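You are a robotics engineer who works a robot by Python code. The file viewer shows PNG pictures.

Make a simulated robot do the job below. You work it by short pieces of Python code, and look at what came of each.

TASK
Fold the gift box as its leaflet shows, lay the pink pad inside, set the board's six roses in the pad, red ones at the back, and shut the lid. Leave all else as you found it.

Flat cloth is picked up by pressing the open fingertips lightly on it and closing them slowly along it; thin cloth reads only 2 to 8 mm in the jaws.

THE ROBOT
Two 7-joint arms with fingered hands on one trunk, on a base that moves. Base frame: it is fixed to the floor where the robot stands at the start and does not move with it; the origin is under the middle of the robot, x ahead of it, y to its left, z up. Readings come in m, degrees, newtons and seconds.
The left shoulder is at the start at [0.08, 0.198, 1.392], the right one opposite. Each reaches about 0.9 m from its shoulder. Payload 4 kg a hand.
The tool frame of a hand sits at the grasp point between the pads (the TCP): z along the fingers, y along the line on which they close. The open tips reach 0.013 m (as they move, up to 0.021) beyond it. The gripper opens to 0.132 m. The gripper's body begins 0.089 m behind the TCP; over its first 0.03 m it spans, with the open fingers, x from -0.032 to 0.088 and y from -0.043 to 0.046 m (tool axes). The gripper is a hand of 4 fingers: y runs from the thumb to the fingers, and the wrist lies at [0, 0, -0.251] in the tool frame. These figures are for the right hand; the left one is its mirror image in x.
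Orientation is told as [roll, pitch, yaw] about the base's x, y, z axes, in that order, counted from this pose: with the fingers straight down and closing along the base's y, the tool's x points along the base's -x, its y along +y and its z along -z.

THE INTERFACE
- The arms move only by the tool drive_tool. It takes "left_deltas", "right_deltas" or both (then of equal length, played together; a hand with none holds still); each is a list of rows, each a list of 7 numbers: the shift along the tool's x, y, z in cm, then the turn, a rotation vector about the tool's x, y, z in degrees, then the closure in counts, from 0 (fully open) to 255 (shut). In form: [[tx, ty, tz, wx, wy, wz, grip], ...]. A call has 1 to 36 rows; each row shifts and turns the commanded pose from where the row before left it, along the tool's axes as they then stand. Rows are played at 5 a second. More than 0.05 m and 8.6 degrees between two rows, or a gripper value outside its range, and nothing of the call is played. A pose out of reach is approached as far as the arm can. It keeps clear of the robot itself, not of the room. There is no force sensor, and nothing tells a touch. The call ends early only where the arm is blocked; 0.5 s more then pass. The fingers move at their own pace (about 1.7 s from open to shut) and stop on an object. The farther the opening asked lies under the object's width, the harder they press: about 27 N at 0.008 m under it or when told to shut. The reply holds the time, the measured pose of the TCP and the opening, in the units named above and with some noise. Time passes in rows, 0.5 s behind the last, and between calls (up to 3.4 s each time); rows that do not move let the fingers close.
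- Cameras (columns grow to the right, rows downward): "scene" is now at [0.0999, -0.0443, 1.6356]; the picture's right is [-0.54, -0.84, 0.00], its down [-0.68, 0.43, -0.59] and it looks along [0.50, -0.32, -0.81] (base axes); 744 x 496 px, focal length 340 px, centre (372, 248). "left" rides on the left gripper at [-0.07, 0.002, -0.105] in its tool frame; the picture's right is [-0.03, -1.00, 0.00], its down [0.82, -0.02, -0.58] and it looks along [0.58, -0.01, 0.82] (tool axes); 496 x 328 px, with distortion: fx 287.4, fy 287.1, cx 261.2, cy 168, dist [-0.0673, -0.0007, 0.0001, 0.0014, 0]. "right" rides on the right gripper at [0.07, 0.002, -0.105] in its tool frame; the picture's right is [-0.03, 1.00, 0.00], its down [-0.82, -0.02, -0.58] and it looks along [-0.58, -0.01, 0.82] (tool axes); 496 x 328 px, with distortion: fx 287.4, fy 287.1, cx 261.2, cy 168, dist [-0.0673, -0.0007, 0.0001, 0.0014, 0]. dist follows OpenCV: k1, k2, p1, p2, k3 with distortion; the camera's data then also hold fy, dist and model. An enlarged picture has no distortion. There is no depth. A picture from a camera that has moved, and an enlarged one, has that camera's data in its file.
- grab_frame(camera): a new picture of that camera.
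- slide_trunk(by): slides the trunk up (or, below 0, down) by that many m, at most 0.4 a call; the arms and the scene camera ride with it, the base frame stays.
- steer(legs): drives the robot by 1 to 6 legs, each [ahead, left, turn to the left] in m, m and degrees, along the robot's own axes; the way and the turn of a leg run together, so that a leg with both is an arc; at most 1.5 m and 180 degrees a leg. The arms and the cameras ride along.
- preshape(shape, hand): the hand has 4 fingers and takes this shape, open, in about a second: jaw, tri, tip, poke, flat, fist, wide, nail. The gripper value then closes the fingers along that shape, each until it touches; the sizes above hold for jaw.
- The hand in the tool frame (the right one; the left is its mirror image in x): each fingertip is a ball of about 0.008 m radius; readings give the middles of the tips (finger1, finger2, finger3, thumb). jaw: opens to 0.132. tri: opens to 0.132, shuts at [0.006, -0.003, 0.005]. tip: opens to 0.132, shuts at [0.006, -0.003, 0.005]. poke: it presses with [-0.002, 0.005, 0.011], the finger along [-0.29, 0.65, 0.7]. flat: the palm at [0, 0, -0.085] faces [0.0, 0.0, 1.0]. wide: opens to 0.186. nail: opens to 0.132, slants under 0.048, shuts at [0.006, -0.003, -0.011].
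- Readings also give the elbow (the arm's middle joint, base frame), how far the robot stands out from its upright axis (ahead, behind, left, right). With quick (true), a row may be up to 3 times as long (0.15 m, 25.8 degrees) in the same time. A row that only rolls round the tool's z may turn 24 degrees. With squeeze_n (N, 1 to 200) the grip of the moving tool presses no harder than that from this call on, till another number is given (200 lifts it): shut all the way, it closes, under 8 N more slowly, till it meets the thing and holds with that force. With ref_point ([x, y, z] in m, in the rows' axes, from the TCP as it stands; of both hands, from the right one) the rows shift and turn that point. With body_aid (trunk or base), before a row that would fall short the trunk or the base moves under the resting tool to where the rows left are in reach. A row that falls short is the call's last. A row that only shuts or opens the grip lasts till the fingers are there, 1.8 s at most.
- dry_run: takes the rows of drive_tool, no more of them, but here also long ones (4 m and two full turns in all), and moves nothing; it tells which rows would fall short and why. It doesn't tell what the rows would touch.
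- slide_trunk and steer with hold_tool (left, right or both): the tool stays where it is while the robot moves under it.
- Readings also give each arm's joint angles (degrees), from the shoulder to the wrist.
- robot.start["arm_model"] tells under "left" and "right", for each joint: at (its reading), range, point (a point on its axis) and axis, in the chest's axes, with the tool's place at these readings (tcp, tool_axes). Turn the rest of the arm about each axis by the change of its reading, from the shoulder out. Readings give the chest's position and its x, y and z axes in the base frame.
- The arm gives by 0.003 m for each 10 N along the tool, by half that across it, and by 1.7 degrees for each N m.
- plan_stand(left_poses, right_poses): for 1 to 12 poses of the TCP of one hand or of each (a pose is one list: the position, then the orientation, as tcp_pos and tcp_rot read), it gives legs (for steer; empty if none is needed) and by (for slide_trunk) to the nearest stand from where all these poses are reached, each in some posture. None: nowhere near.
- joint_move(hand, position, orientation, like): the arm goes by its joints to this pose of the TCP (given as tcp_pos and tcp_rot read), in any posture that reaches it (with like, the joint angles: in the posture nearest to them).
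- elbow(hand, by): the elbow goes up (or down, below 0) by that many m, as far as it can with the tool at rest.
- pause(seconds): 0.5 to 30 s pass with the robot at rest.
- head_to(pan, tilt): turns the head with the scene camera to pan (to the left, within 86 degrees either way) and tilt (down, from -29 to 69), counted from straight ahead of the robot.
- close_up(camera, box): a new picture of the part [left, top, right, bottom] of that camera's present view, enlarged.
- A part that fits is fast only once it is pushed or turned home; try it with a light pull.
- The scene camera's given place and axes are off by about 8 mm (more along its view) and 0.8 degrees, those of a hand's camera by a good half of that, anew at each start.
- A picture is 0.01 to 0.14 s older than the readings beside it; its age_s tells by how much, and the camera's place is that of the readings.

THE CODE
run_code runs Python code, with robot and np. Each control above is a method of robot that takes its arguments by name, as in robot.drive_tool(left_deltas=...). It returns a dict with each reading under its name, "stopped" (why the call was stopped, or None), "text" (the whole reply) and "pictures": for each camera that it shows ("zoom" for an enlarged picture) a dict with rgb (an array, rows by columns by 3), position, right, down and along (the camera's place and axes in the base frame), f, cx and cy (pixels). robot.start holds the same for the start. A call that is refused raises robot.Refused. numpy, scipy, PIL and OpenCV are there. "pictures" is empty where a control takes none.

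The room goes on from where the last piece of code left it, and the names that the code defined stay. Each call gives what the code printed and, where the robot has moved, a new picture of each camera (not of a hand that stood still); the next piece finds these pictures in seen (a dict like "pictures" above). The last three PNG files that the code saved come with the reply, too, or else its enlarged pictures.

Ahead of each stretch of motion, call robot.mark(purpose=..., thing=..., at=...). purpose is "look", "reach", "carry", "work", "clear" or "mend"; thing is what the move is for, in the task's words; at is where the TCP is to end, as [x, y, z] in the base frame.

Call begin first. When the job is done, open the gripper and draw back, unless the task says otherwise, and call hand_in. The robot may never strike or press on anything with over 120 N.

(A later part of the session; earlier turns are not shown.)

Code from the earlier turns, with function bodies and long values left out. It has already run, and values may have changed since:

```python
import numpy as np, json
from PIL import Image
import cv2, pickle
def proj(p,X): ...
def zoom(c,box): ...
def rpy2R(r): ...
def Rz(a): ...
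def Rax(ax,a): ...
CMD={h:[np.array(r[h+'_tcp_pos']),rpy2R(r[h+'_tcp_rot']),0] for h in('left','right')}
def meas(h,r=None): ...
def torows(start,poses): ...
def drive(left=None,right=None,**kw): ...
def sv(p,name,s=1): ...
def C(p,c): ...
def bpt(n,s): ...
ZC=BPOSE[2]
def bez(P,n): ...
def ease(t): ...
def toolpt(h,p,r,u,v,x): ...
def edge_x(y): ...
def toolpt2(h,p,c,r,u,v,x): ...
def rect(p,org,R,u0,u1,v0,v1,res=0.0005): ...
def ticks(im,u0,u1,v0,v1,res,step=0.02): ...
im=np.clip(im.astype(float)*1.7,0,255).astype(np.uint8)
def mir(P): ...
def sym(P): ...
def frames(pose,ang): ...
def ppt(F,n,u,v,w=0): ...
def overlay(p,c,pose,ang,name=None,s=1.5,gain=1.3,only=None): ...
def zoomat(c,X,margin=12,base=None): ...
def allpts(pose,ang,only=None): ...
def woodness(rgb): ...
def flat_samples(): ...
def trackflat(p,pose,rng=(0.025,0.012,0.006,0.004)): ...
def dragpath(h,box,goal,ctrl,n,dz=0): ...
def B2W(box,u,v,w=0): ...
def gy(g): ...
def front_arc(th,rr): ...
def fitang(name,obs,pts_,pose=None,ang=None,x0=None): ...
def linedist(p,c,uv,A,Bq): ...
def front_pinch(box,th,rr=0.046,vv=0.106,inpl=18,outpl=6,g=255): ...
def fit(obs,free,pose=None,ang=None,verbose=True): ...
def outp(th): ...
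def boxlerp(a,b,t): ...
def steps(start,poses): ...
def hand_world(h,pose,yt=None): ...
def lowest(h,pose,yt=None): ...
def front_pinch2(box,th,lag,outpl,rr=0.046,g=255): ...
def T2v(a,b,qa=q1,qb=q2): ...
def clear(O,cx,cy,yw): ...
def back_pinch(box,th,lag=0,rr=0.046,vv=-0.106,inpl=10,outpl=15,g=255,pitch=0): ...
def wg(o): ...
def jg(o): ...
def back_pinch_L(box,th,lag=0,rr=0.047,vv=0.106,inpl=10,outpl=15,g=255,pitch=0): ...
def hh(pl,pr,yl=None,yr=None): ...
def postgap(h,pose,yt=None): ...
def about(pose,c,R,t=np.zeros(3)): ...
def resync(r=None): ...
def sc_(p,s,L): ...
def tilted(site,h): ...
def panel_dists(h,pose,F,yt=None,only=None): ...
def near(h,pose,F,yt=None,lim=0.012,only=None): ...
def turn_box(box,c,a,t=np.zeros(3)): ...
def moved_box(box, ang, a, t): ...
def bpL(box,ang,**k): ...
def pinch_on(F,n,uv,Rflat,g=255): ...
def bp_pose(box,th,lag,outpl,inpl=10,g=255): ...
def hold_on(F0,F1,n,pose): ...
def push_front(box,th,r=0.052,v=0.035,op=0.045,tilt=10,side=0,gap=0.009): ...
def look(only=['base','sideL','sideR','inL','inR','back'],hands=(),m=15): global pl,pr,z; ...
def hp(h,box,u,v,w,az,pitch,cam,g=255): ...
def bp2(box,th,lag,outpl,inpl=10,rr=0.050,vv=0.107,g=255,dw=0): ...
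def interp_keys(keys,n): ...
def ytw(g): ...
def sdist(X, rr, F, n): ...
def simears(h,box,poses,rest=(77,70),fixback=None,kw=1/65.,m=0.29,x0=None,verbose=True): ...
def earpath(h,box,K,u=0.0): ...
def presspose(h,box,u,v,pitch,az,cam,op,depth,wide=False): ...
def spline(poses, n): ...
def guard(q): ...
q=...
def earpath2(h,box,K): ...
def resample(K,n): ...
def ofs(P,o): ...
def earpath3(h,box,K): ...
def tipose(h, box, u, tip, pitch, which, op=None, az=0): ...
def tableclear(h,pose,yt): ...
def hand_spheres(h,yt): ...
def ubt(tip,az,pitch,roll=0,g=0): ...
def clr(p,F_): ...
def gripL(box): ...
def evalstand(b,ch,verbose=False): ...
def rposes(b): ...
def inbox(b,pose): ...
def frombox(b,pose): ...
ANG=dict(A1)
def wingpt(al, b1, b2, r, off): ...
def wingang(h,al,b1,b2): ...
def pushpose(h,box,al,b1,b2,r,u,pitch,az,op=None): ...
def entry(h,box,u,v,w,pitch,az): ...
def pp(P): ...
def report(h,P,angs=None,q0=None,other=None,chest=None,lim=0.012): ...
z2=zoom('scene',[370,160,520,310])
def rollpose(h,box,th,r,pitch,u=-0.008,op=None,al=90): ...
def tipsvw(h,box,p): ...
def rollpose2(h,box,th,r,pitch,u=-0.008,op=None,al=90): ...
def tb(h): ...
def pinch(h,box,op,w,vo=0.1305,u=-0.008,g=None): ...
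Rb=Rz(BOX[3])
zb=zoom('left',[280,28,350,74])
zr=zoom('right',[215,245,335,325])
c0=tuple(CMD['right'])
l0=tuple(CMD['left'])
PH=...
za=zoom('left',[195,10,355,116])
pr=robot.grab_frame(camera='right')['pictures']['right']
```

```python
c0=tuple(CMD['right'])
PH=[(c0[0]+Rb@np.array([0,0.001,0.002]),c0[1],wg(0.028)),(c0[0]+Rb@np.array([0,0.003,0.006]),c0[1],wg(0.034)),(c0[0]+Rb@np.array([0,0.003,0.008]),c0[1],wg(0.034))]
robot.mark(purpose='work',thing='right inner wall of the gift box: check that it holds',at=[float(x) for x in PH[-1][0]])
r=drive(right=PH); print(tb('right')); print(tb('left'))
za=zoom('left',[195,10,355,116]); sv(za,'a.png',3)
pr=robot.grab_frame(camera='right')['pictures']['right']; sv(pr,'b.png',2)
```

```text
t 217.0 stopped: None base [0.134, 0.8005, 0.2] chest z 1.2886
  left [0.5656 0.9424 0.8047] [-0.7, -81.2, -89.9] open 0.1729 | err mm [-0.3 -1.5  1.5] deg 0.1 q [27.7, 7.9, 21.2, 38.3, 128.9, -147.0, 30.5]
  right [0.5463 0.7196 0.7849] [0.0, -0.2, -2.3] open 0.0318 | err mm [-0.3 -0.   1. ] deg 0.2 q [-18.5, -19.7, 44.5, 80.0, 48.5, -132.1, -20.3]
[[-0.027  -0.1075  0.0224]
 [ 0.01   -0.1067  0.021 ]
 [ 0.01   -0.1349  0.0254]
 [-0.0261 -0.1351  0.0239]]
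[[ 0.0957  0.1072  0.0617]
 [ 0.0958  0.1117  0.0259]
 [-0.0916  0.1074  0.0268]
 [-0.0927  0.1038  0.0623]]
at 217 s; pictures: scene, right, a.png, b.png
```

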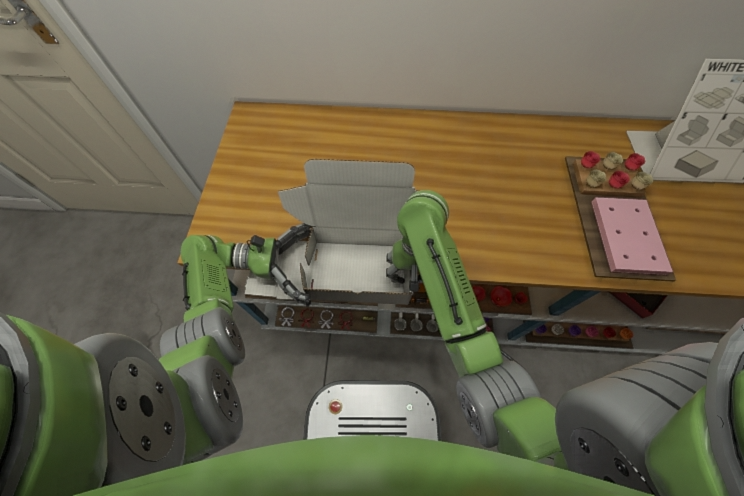

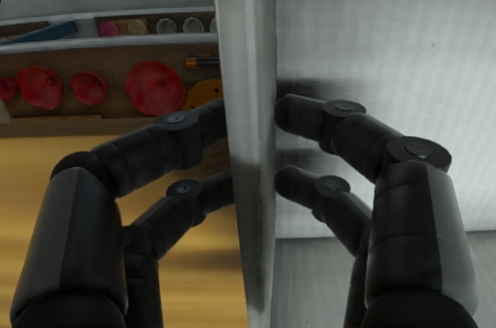

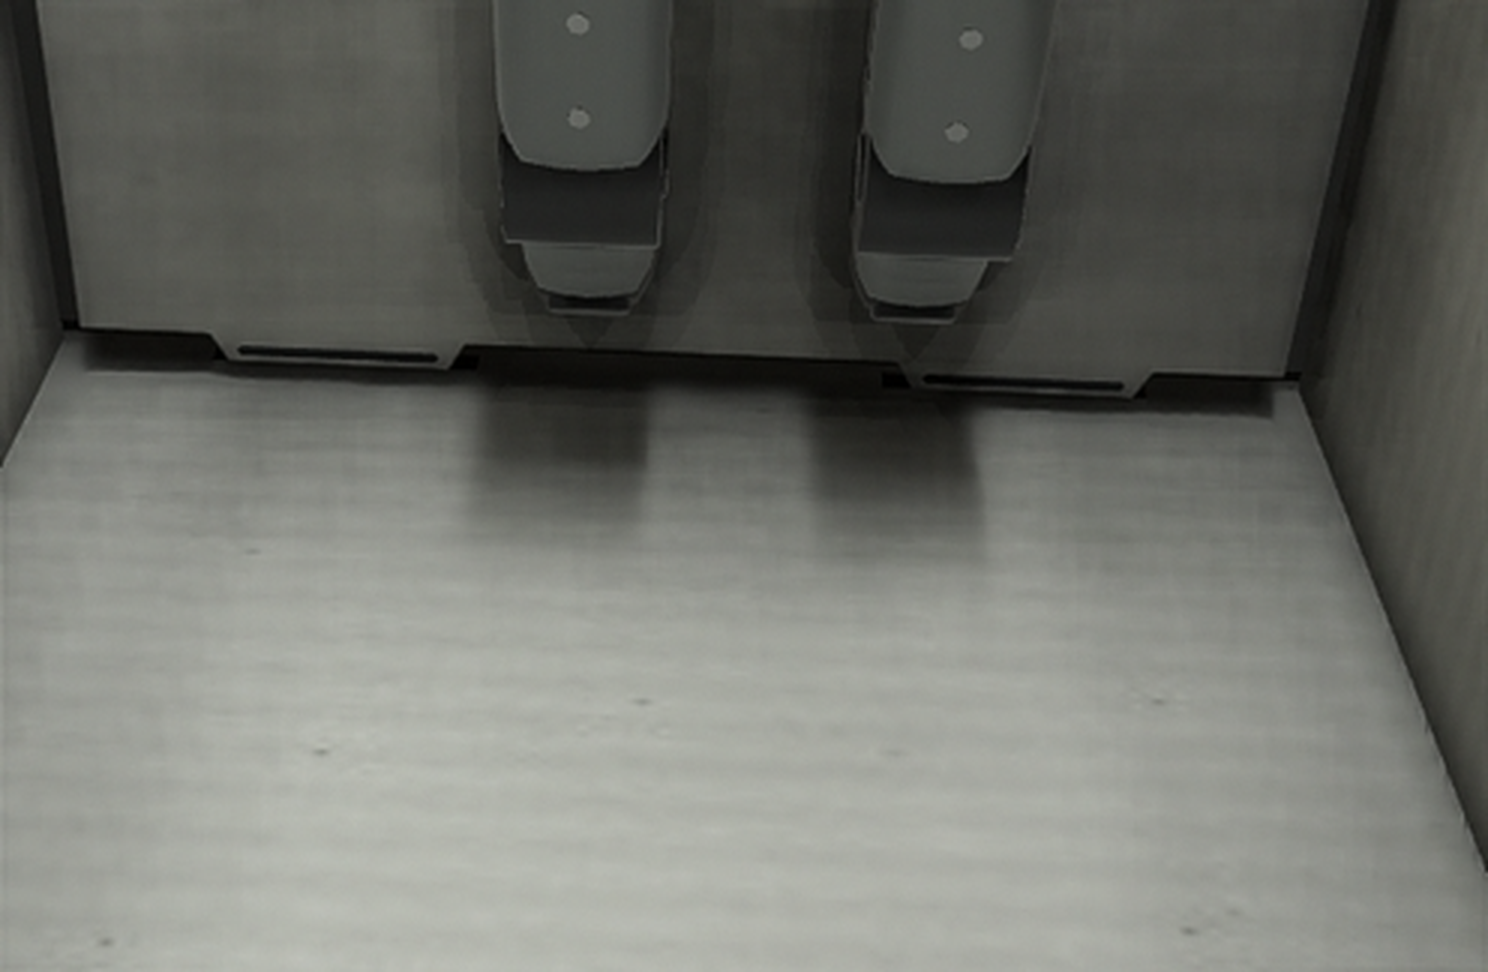

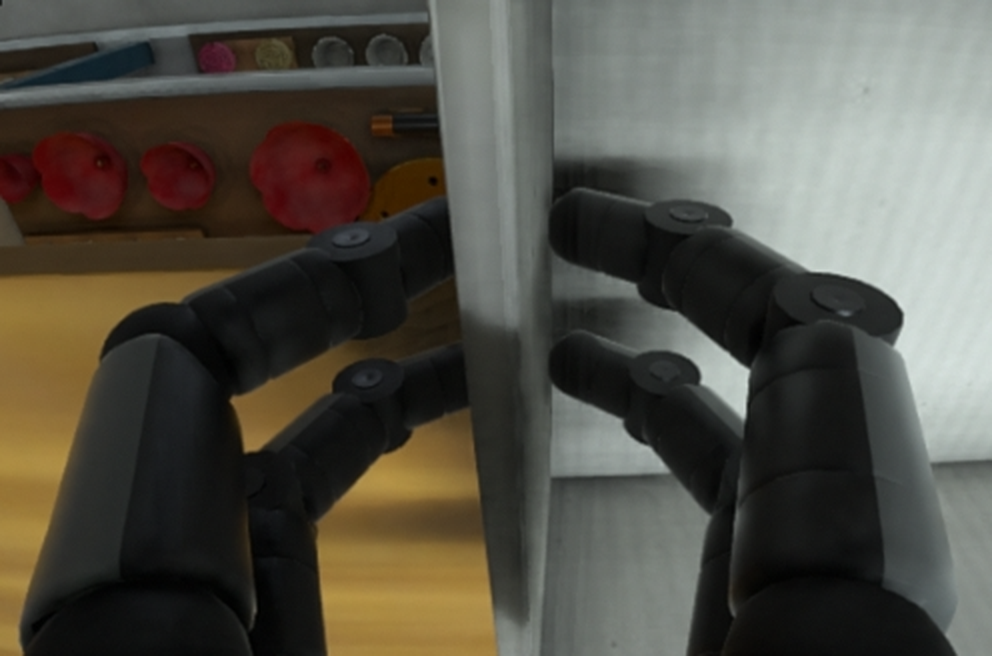

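```python
za=zoom('left',[200,25,270,71]); sv(za,'a.png',3)
zb=zoom('left',[280,28,350,74]); sv(zb,'b.png',3)
zs=zoom('scene',[385,265,430,310]); sv(zs,'c.png',1.5)
pl=robot.grab_frame(camera='left')['pictures']['left']
```

```text
at 217 s; pictures: a.png, b.png, c.png
```

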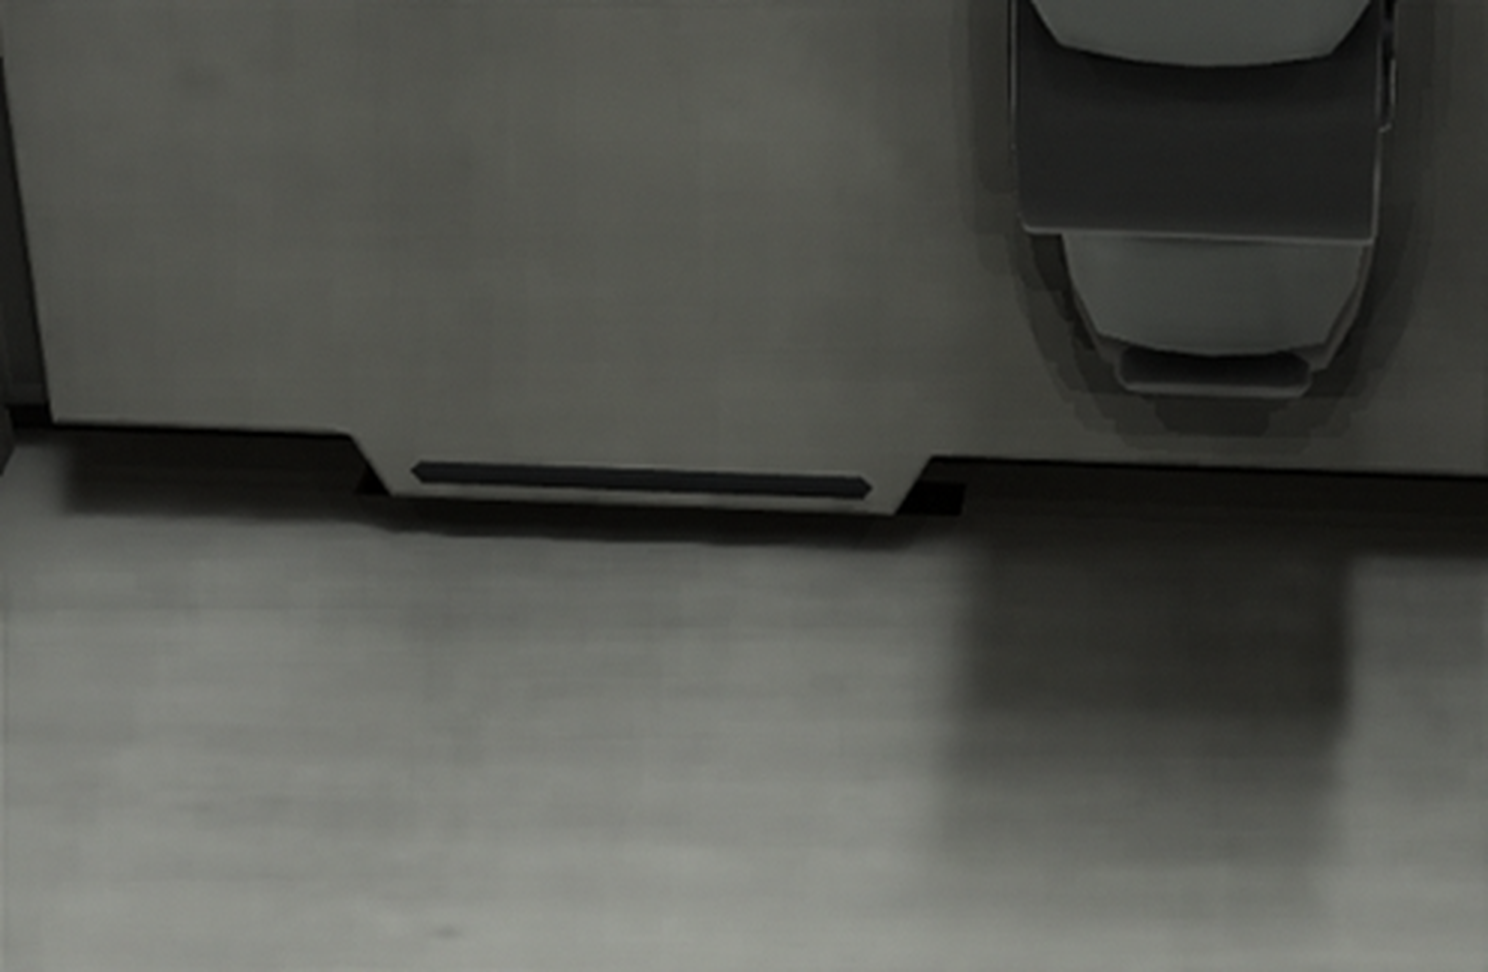

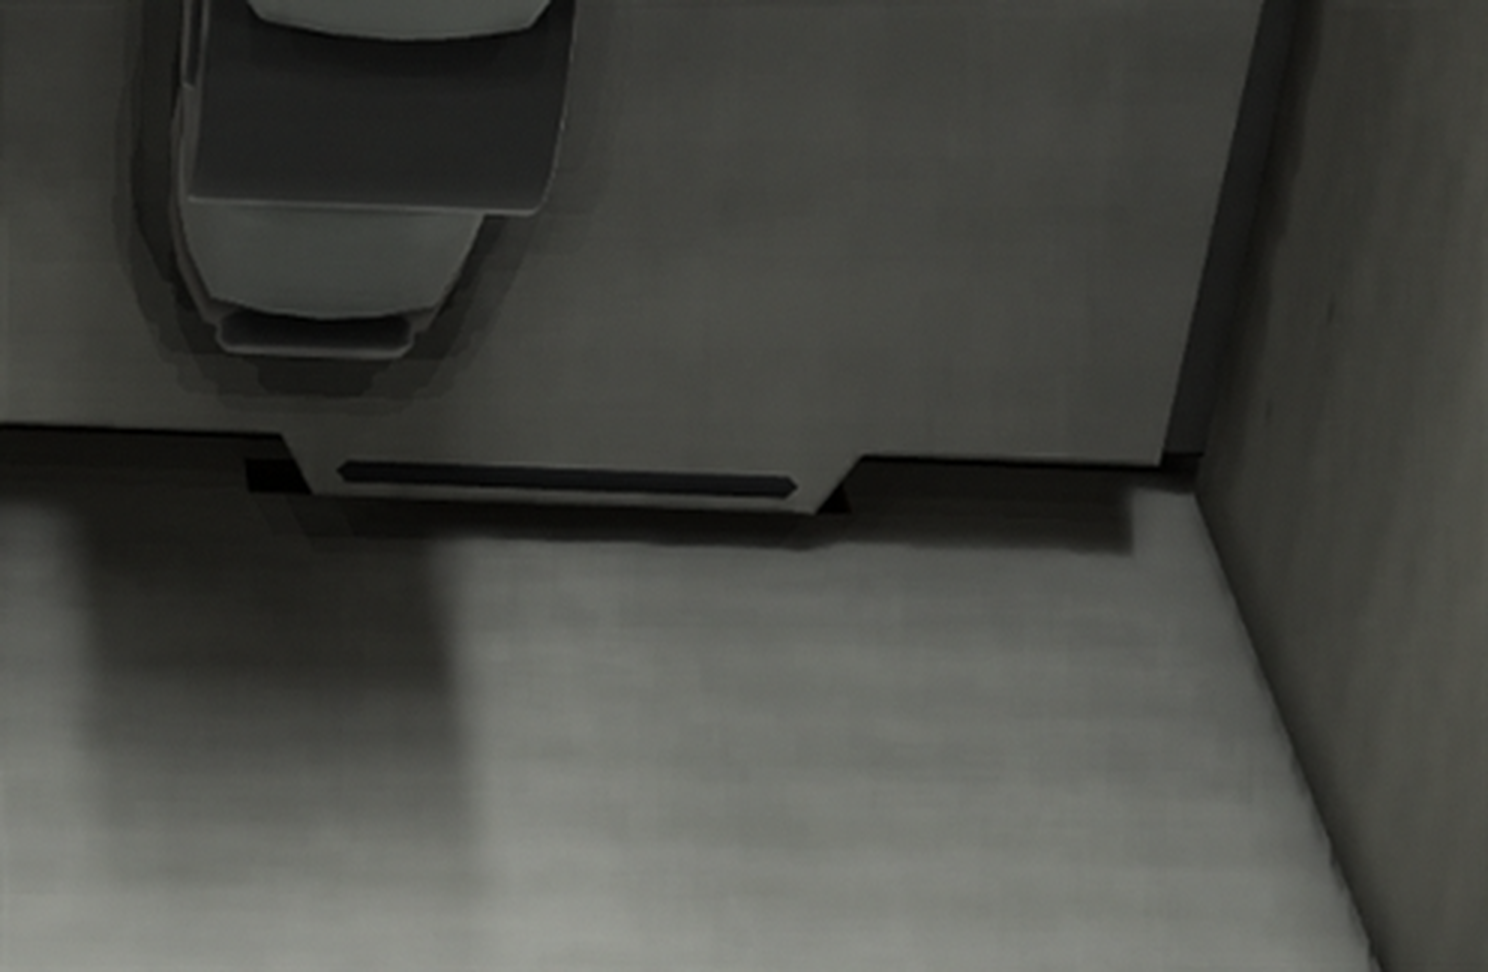

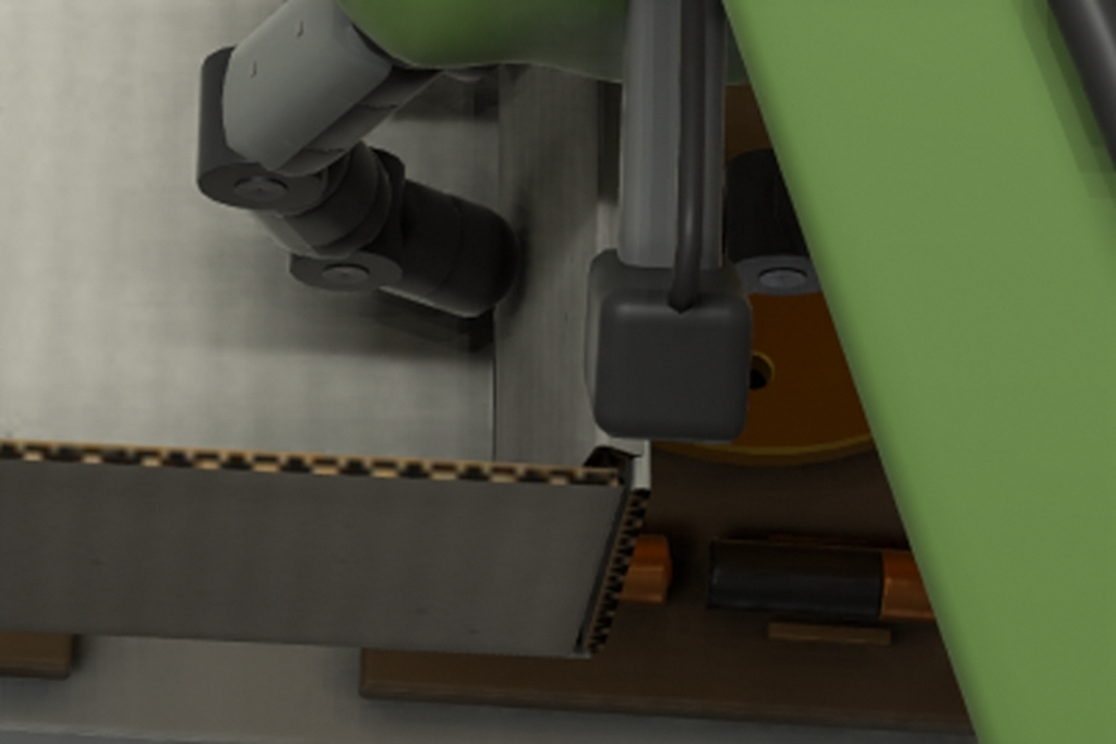

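```python
BOX=np.array([0.5593,0.8365,ZC,-2.2,0,0]); ANG.update(wingang('right',90,58,117)); ANG.update(front=88,back=87,lid=0)
look(hands=('left','right'),only=['base','sideL','inL','sideR','back','lid','wingL','tuck'],m=6)
```

```text
at 217 s; pictures: a.png, b.png, c.png
```

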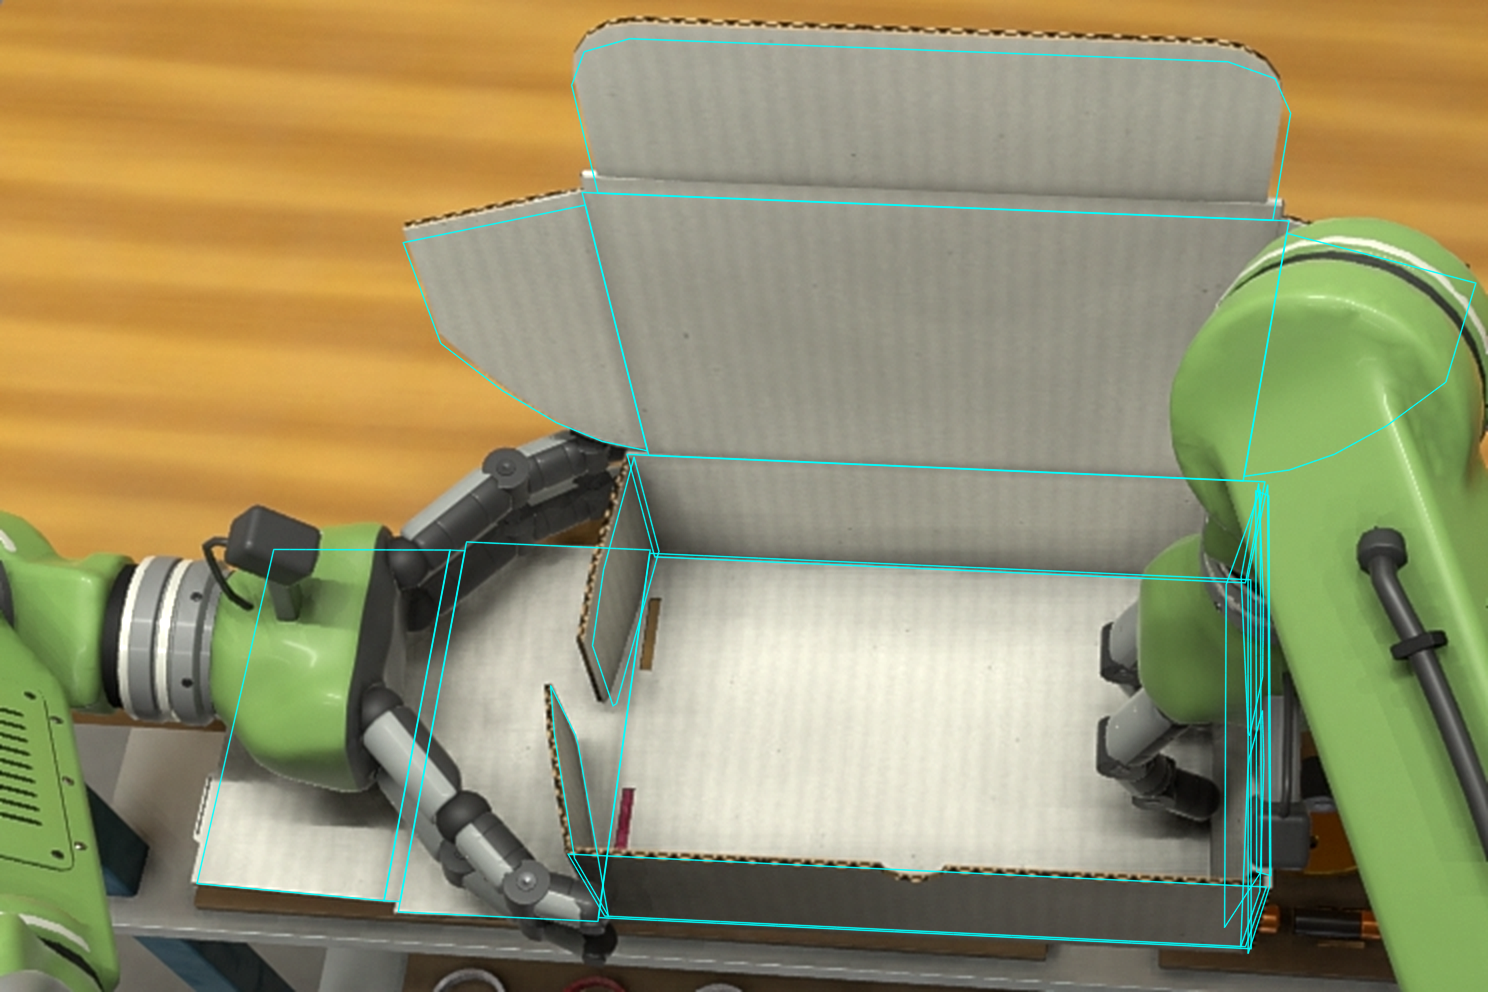

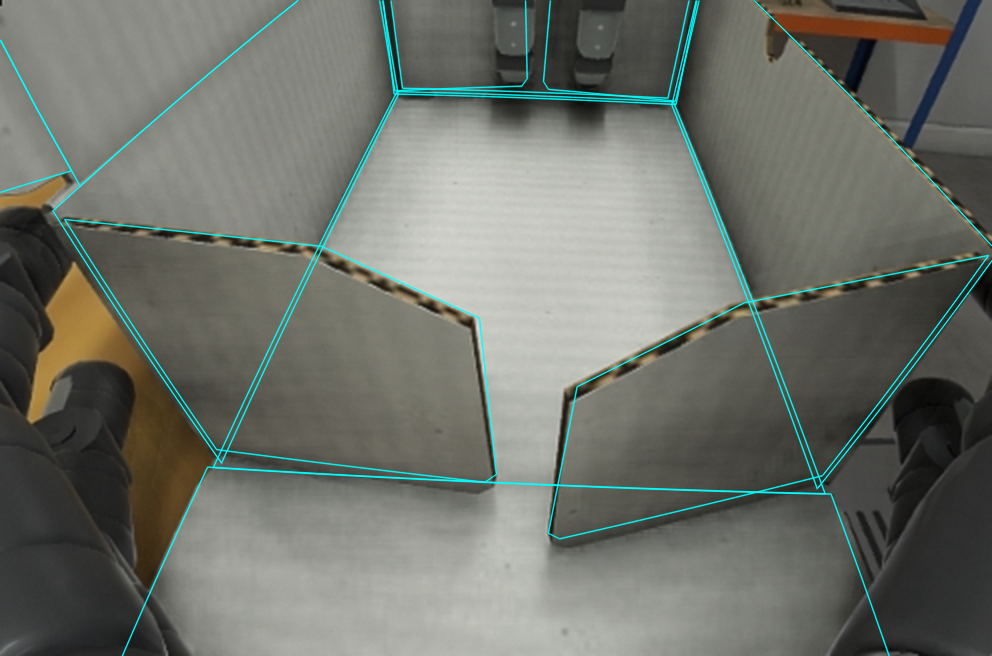

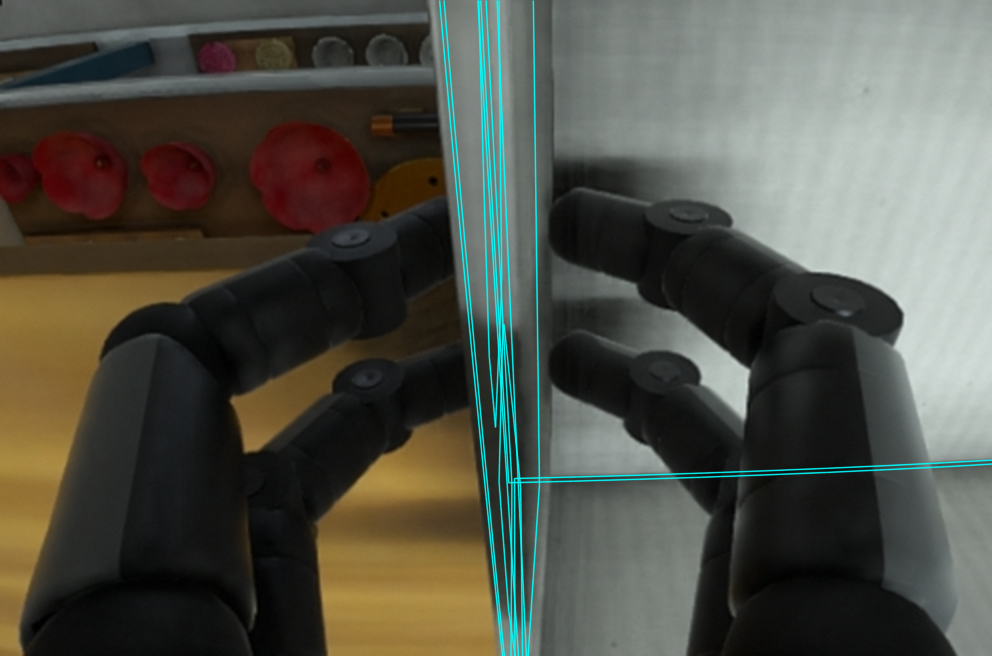

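```python
ANG['lid']=-2
def ridgepose(h,box,u,v,w,pitch,az,cam,yt=0.008,g=255):
    # lowest fingertip's centre at (u,v,w), v signed in the box frame
    p=hp(h,box,0,0,0,az,pitch,cam,g); T=np.array([[sx,sy*yt,0.005] for sx in(-.018,.018) for sy in(-1,1)])@p[1].T
    k=np.argsort(T[:,2]); low=T[k[0]] if T[k[1],2]-T[k[0],2]>0.001 else (T[k[0]]+T[k[1]])/2
    return (B2W(box,u,v,w)-low,p[1],g)
R0=(meas('right')[0],meas('right')[1],wg(0.016))
def rvar(du,tilt): 
    c=R0[0]+R0[1]@np.array([0,0,0.003]); return about(R0,c,Rz(BOX[3])@Rax([0,1,0],-tilt)@Rz(BOX[3]).T,Rz(BOX[3])@np.array([du,0,0]))
def lidneed(p,yt=0.008):
    X,rr,H=hand_world('left',p,yt); L=(X-BOX[:3])@Rz(BOX[3]); du=L[:,0]-0.079; dw=L[:,2]-0.073; R_=np.hypot(du,dw)
    ok=(abs(L[:,1])<0.175)&(R_<0.216+rr)
    return np.degrees(np.arctan2(du,dw)+np.arcsin(np.clip(rr/R_,0,1)))[ok].max()
for name,Rp in[('now',R0),('du-20',rvar(-0.02,0)),('tilt15',rvar(0,15)),('tilt20',rvar(0,20))]:
    res=[]
    for pitch in(30,40,50,60,70):
        best=None
        for az in(-30,-20,-10,0,10):
            for cam in(0,30,60,90,120):
                for u in(0.03,0.04,0.05,0.06):
                    p=ridgepose('left',BOX,u,-0.117,0.085,pitch,az,cam); ln=lidneed(p)
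                    if ln>28: continue
                    d=hh(p,Rp,0.008,0.016)
                    if best is None or d>best[0]: best=(d,pitch,az,cam,u,round(ln))
        res.append(best)
    print(name,res)
```

```text
now [(-0.0045, 30, -10, 60, 0.06, 25), (-0.0075, 40, -10, 60, 0.06, 19), (-0.0099, 50, -20, 60, 0.06, 22), (-0.0108, 60, -30, 60, 0.06, 21), (-0.0115, 70, -30, 90, 0.05, 23)]
du-20 [(0.0135, 30, -10, 60, 0.06, 25), (0.0114, 40, -10, 60, 0.06, 19), (0.0074, 50, -30, 60, 0.06, 28), (0.0005, 60, -10, 90, 0.05, 14), (-0.0014, 70, -20, 90, 0.05, 17)]
tilt15 [(0.0163, 30, -10, 60, 0.06, 25), (0.0163, 40, -10, 60, 0.06, 19), (0.0207, 50, -20, 60, 0.06, 22), (0.0173, 60, -30, 60, 0.06, 21), (0.0082, 70, -30, 30, 0.06, 21)]
tilt20 [(0.0217, 30, -10, 60, 0.06, 25), (0.0233, 40, -10, 60, 0.06, 19), (0.0293, 50, -30, 60, 0.06, 28), (0.0271, 60, -30, 60, 0.06, 21), (0.0176, 70, -30, 30, 0.06, 21)]
at 217 s; pictures: none, as the robot has not moved
```

```python
ph=(np.array([0.5547,0.6858,0.8671]),rpy2R([70.9,0.1,-0.6]))
q=C(z2,'scene'); im=np.array(Image.fromarray(z2['rgb']).resize((1488,992),Image.LANCZOS)); im=np.clip(im*1.3,0,255).astype(np.uint8)
for x in np.arange(-0.04,0.101,0.02):
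    for zz in np.arange(-0.14,0.01,0.02):
        uv=proj(q,np.array([ph[0]+ph[1]@np.array([x,0,zz])]))[0]*2
        cv2.circle(im,tuple(int(a) for a in uv),3,(0,255,255),-1)
        if abs(x+0.04)<1e-6: cv2.putText(im,'%d'%round(zz*1000),(int(uv[0])-15,int(uv[1])-10),0,0.5,(255,255,255),1)
        if abs(zz+0.14)<1e-6: cv2.putText(im,'%d'%round(x*1000),(int(uv[0])+8,int(uv[1])),0,0.5,(255,255,255),1)
Image.fromarray(im[380:920,600:1200]).resize((1200,1080),Image.LANCZOS).save('a.png')
# the left hand now, camera on top, seen from the scene camera
zz_=zoomat('scene',np.array([meas('left')[0]+meas('left')[1]@np.array([x,y,z_]) for x in(-0.09,0.04) for y in(-0.06,0.06) for z_ in(-0.15,-0.05)]),4); sv(zz_,'b.png',2)
za=zoom('left',[170,0,370,132]); sv(za,'c.png',2)
```

```text
Traceback (most recent call last):
  File "code186", line 1, in <module>
    ph=(np.array([0.5547,0.6858,0.8671]),rpy2R([70.9,0.1,-0.6]))
                                         ~~~~~^^^^^^^^^^^^^^^^^
  File "code10", line 6, in rpy2R
    def rpy2R(r): return Rot.from_euler('xyz',r,degrees=True).as_matrix()@R0
                         ~~~~~~~~~~~~~~~~~~~~~~~~~~~~~~~~~~~~~~~~~~~~~~~~^~~
ValueError: setting an array element with a sequence. The requested array has an inhomogeneous shape after 1 dimensions. The detected shape was (3,) + inhomogeneous part.
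at 217 s; pictures: none, as the robot has not moved
```

```python
RN=R0; R0=np.diag([-1.,1.,-1.])
def rvar(du,tilt): 
    c=RN[0]+RN[1]@np.array([0,0,0.003]); return about(RN,c,Rz(BOX[3])@Rax([0,1,0],-tilt)@Rz(BOX[3]).T,Rz(BOX[3])@np.array([du,0,0]))
print(np.abs(meas('right')[1]-RN[1]).max())
ph=(np.array([0.5547,0.6858,0.8671]),rpy2R([70.9,0.1,-0.6]))
q=C(z2,'scene'); im=np.array(Image.fromarray(z2['rgb']).resize((1488,992),Image.LANCZOS)); im=np.clip(im*1.3,0,255).astype(np.uint8)
for x in np.arange(-0.04,0.101,0.02):
    for zz in np.arange(-0.14,0.01,0.02):
        uv=proj(q,np.array([ph[0]+ph[1]@np.array([x,0,zz])]))[0]*2
        cv2.circle(im,tuple(int(a) for a in uv),3,(0,255,255),-1)
        if abs(x+0.04)<1e-6: cv2.putText(im,'%d'%round(zz*1000),(int(uv[0])-15,int(uv[1])-10),0,0.5,(255,255,255),1)
        if abs(zz+0.14)<1e-6: cv2.putText(im,'%d'%round(x*1000),(int(uv[0])+8,int(uv[1])),0,0.5,(255,255,255),1)
Image.fromarray(im[380:920,600:1200]).resize((1200,1080),Image.LANCZOS).save('a.png')
zz_=zoomat('scene',np.array([meas('left')[0]+meas('left')[1]@np.array([x,y,z_]) for x in(-0.09,0.04) for y in(-0.06,0.06) for z_ in(-0.15,-0.05)]),4); sv(zz_,'b.png',2)
```

```text
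0.0
at 217 s; pictures: a.png, b.png
```

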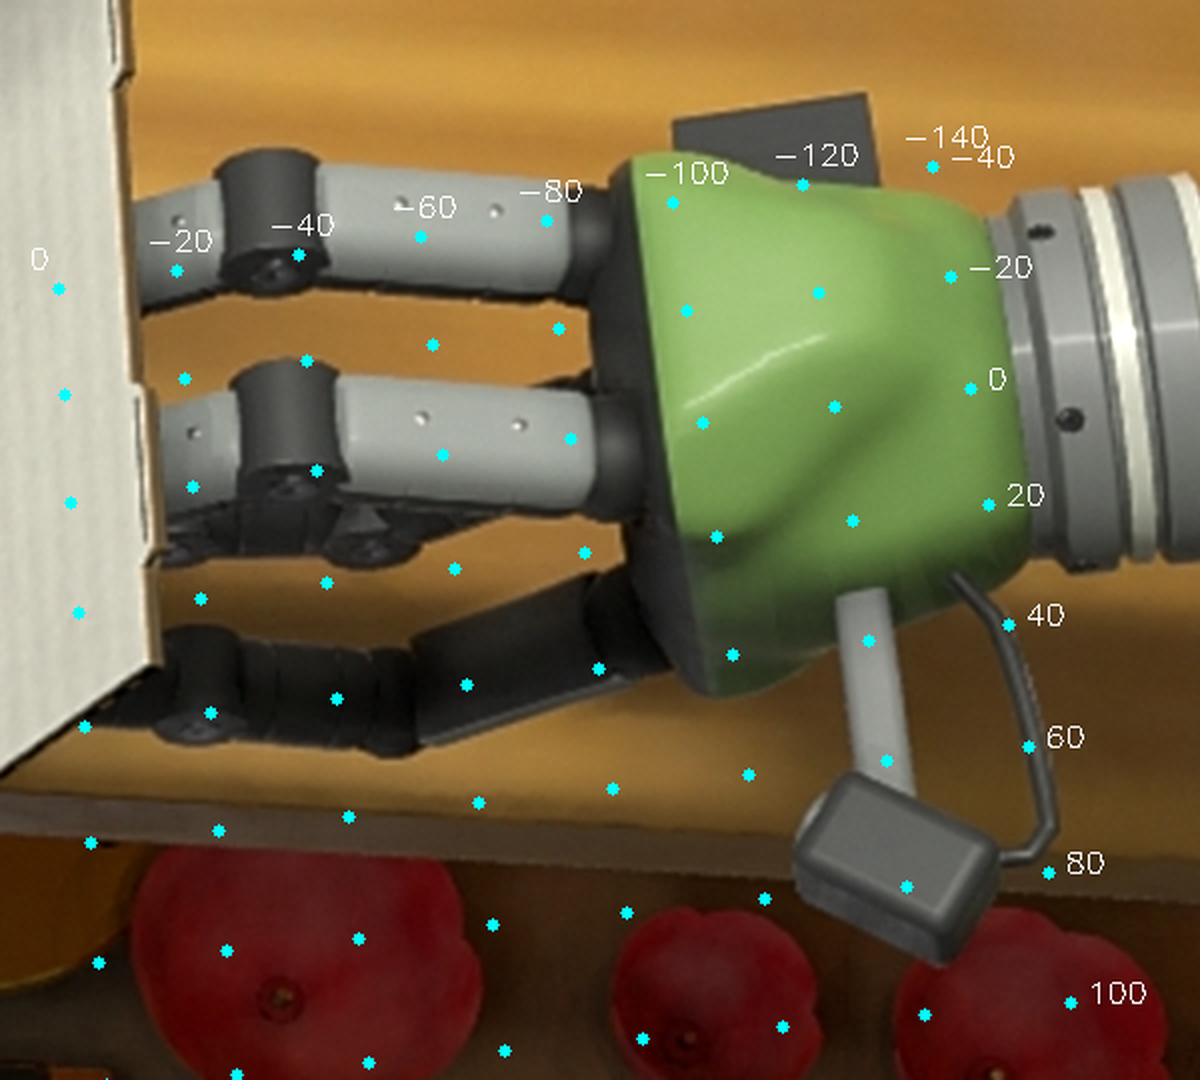

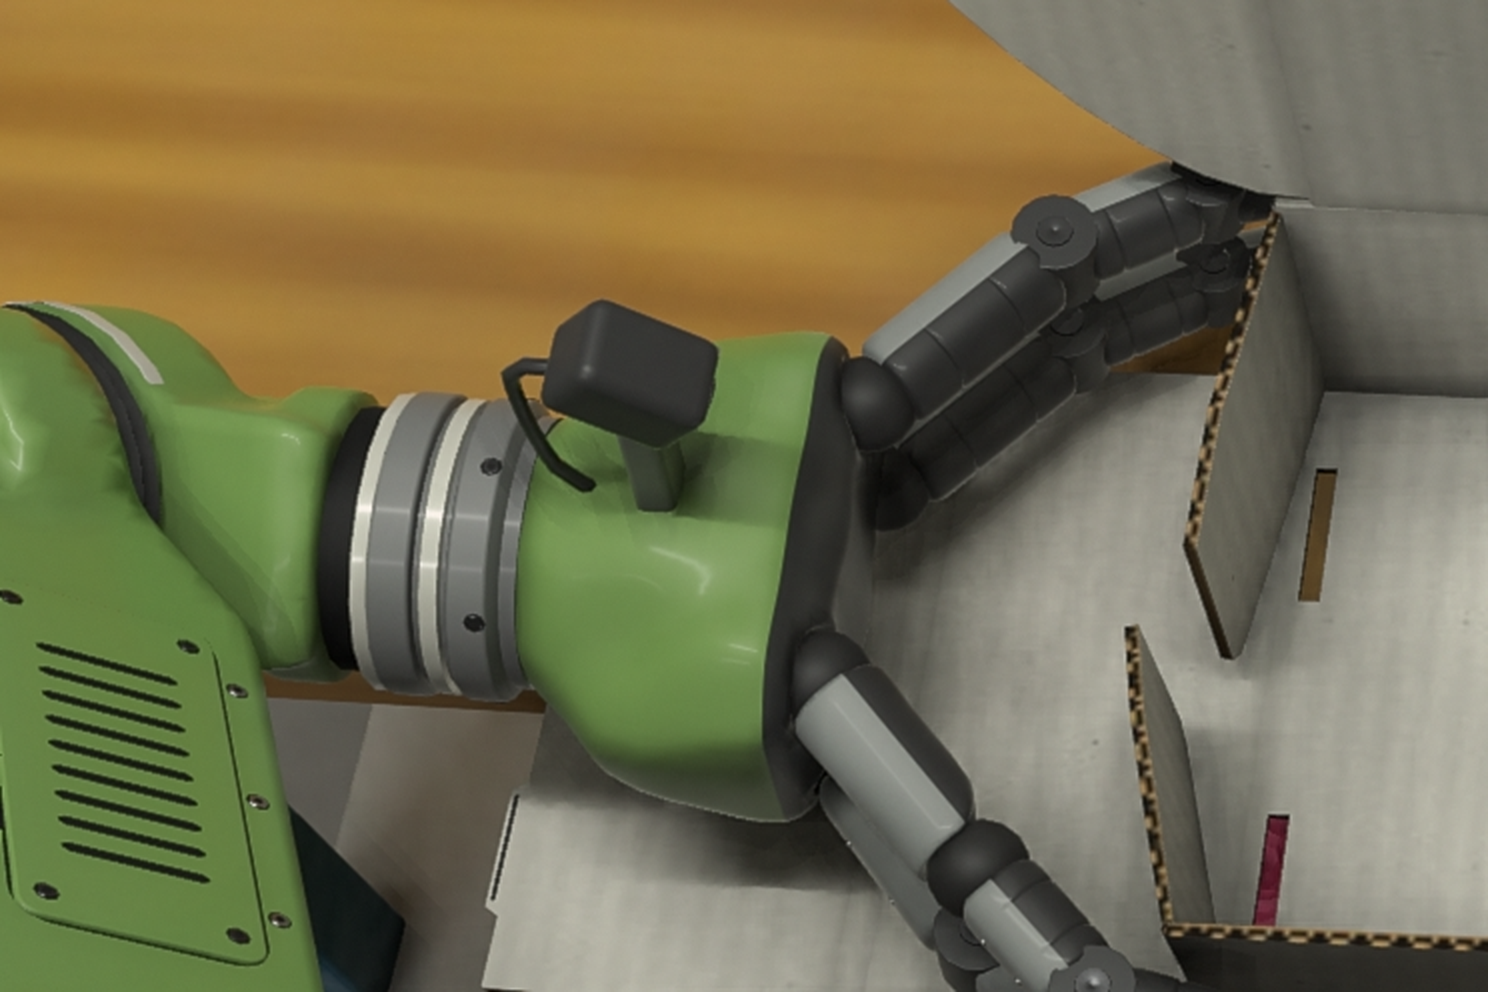

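```python
def tiltpose(h,box,tau,utip,wtip,v,g):
    p=hp(h,box,0,v,0,0,90,90,g); Rb_=Rz(box[3]); R=Rb_@Rax([0,1,0],-tau)@Rb_.T@p[1]; k=1 if h=='right' else -1
    s=1 if h=='left' else -1
    return (B2W(box,utip,s*v,wtip)-R@np.array([k*0.018,0,0.003]),R,g)
g0=CMD['right'][2]
cv=-(Rz(BOX[3]).T@(CMD['right'][0]-BOX[:3]))[1]; print('v now',cv,tb('right'))
TP=[tiltpose('right',BOX,t,u,w,cv,g0) for t,u,w in[(7.5,-0.02,0.024),(15,-0.012,0.025),(22.5,-0.004,0.026),(30,0.005,0.027),(37.5,0.014,0.028),(45,0.022,0.028),(45,0.022,0.022),(45,0.022,0.016)]]
steps(CMD['right'],TP)
o=report('right',TP,other=CMD['left'],lim=0.015)
print([np.round(x[6][3],2) for x in o]); d=robot.dry_run(right_deltas=torows(CMD['right'],TP)); print(d['text'][:600])
```

```text
v now 0.11725128475665886 [[-0.0272 -0.1018  0.0224]
 [ 0.0098 -0.1009  0.021 ]
 [ 0.0099 -0.1291  0.0254]
 [-0.0262 -0.1294  0.0239]]
max step cm 0.9 deg 7.5
0 [0.552 0.719 0.791] [ -20  -23   42   87   40 -124  -25] e0.0 g-0.13 reach0.412 tab0.021 {'base': 14, 'earBR': 13, 'earFR': 14, 'sideR': 13, 'inR': 8} hh 0.168
1 [0.559 0.719 0.794] [ -22  -25   39   93   32 -114  -29] e0.0 g-0.16 reach0.396 tab0.019 {'base': 15, 'earBR': 14, 'earFR': 13, 'sideR': 13, 'inR': 8} hh 0.168
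2 [0.566 0.719 0.798] [ -24  -28   36   98   23 -104  -32] e0.0 g-0.19 reach0.384 tab0.018 {'earBR': 14, 'earFR': 13, 'sideR': 13, 'inR': 8} hh 0.169
3 [0.574 0.719 0.8  ] [-26 -30  33 102  14 -93 -34] e0.0 g-0.22 reach0.378 tab0.019 {'front': 10, 'earBR': 13, 'earFR': 12, 'sideR': 10, 'topR': 11, 'inR': 8} hh 0.170
4 [0.581 0.718 0.803] [-28 -32  29 104   4 -82 -34] e0.0 g-0.25 reach0.378 tab0.020 {'front': 0, 'earBR': 13, 'earFR': 2, 'sideR': 2, 'topR': 4, 'inR': 4} hh 0.171
5 [0.587 0.718 0.805] [-31 -33  26 105  -7 -71 -32] e0.0 g-0.28 reach0.384 tab0.020 {'front': -5, 'earBR': 14, 'earFR': -4, 'sideR': -3, 'topR': 2, 'inR': 2} hh 0.172
6 [0.587 0.718 0.799] [-31 -33  25 104  -7 -70 -31] e0.0 g-0.27 reach0.389 tab0.014 {'base': 12, 'front': -5, 'earBR': 14, 'earFR': -4, 'sideR': -3, 'topR': 3, 'inR': 2} hh 0.172
7 [0.587 0.718 0.793] [-31 -32  25 103  -8 -69 -31] e0.0 g-0.27 reach0.393 tab0.008 {'base': 6, 'front': -4, 'earBR': 14, 'earFR': -3, 'sideR': -3, 'topR': -3, 'inR': -2} hh 0.172
[array([0.24, 0.61, 0.99]), array([0.21, 0.61, 0.98]), array([0.19, 0.6 , 0.98]), array([0.18, 0.59, 0.98]), array([0.16, 0.58, 0.98]), array([0.15, 0.57, 0.98]), array([0.15, 0.57, 0.98]), array([0.15, 0.57, 0.98])]
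every row is in reach
right fingertips at the last pose, as now bent (base frame): [[0.576, 0.735, 0.779], [0.602, 0.734, 0.804], [0.599, 0.706, 0.806], [0.574, 0.706, 0.781]]
at 217 s; pictures: scene
```

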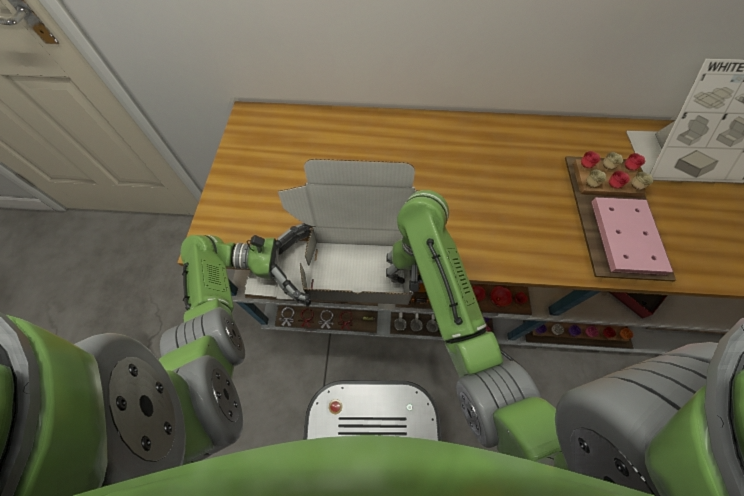

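```python
l0=tuple(CMD['left']); Rb=Rz(BOX[3])
l1=(l0[0]+Rb@np.array([-0.0015,-0.011,0]),Rz(-1.3)@l0[1],l0[2]); l2=(l1[0],l1[1],255)
robot.mark(purpose='mend',thing='right inner wall: hold the box to press its tabs home',at=[float(x) for x in l1[0]])
r=drive(left=[l1,l1,l2],squeeze_n=15); print(tb('left'))
TP=[tiltpose('right',BOX,t,u,w,cv+0.001,g0) for t,u,w in[(7,-0.021,0.024),(14.5,-0.014,0.025),(22,-0.006,0.026),(29.5,0.002,0.027),(37,0.010,0.027),(44,0.017,0.026)]]
robot.mark(purpose='mend',thing='right inner wall: press its tabs home',at=[float(x) for x in TP[-1][0]])
r=drive(right=TP); print(tb('right'))
ANG.update(front=91,back=92,lid=0)
look(hands=('right',),only=['base','sideR','back'],m=10)
za=zoom('left',[180,0,380,132]); sv(za,'b.png',3)
```

```text
t 218.9 stopped: None base [0.1339, 0.8006, 0.2] chest z 1.2888
  left [0.563  0.9323 0.803 ] [-1.2, -81.2, -90.6] open 0.1661 | err mm [-1.  -0.7 -0.2] deg 0.2 q [26.2, 7.5, 21.3, 38.5, 128.7, -146.6, 30.3]
  right [0.5468 0.7188 0.7842] [0.1, -0.1, -2.3] open 0.0314 | err mm [ 0.2 -0.8  0.3] deg 0.2 q [-18.3, -19.7, 44.4, 80.0, 48.4, -131.9, -20.6]
[[ 0.0924  0.1008  0.0597]
 [ 0.0856  0.1026  0.0228]
 [-0.0913  0.1042  0.0243]
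 [-0.0915  0.0989  0.0604]]
t 220.7 stopped: None base [0.1339, 0.8006, 0.2] chest z 1.2888
  left [0.5638 0.9343 0.8031] [-0.9, -81.3, -90.0] open 0.1627 | err mm [-0.2  1.3 -0.1] deg 1.0 q [26.5, 7.1, 21.3, 39.2, 128.4, -145.6, 29.9]
  right [0.5825 0.7167 0.8012] [0.0, -44.0, -2.2] open 0.0303 | err mm [-0.1 -0.6 -1.3] deg 0.0 q [-31.2, -33.4, 25.6, 105.6, -6.0, -72.6, -30.8]
[[ 0.0152 -0.1029  0.027 ]
 [ 0.0414 -0.1037  0.0516]
 [ 0.0393 -0.1284  0.053 ]
 [ 0.0144 -0.1309  0.0277]]
at 221 s; pictures: scene, right, left, a.png, c.png, b.png
```

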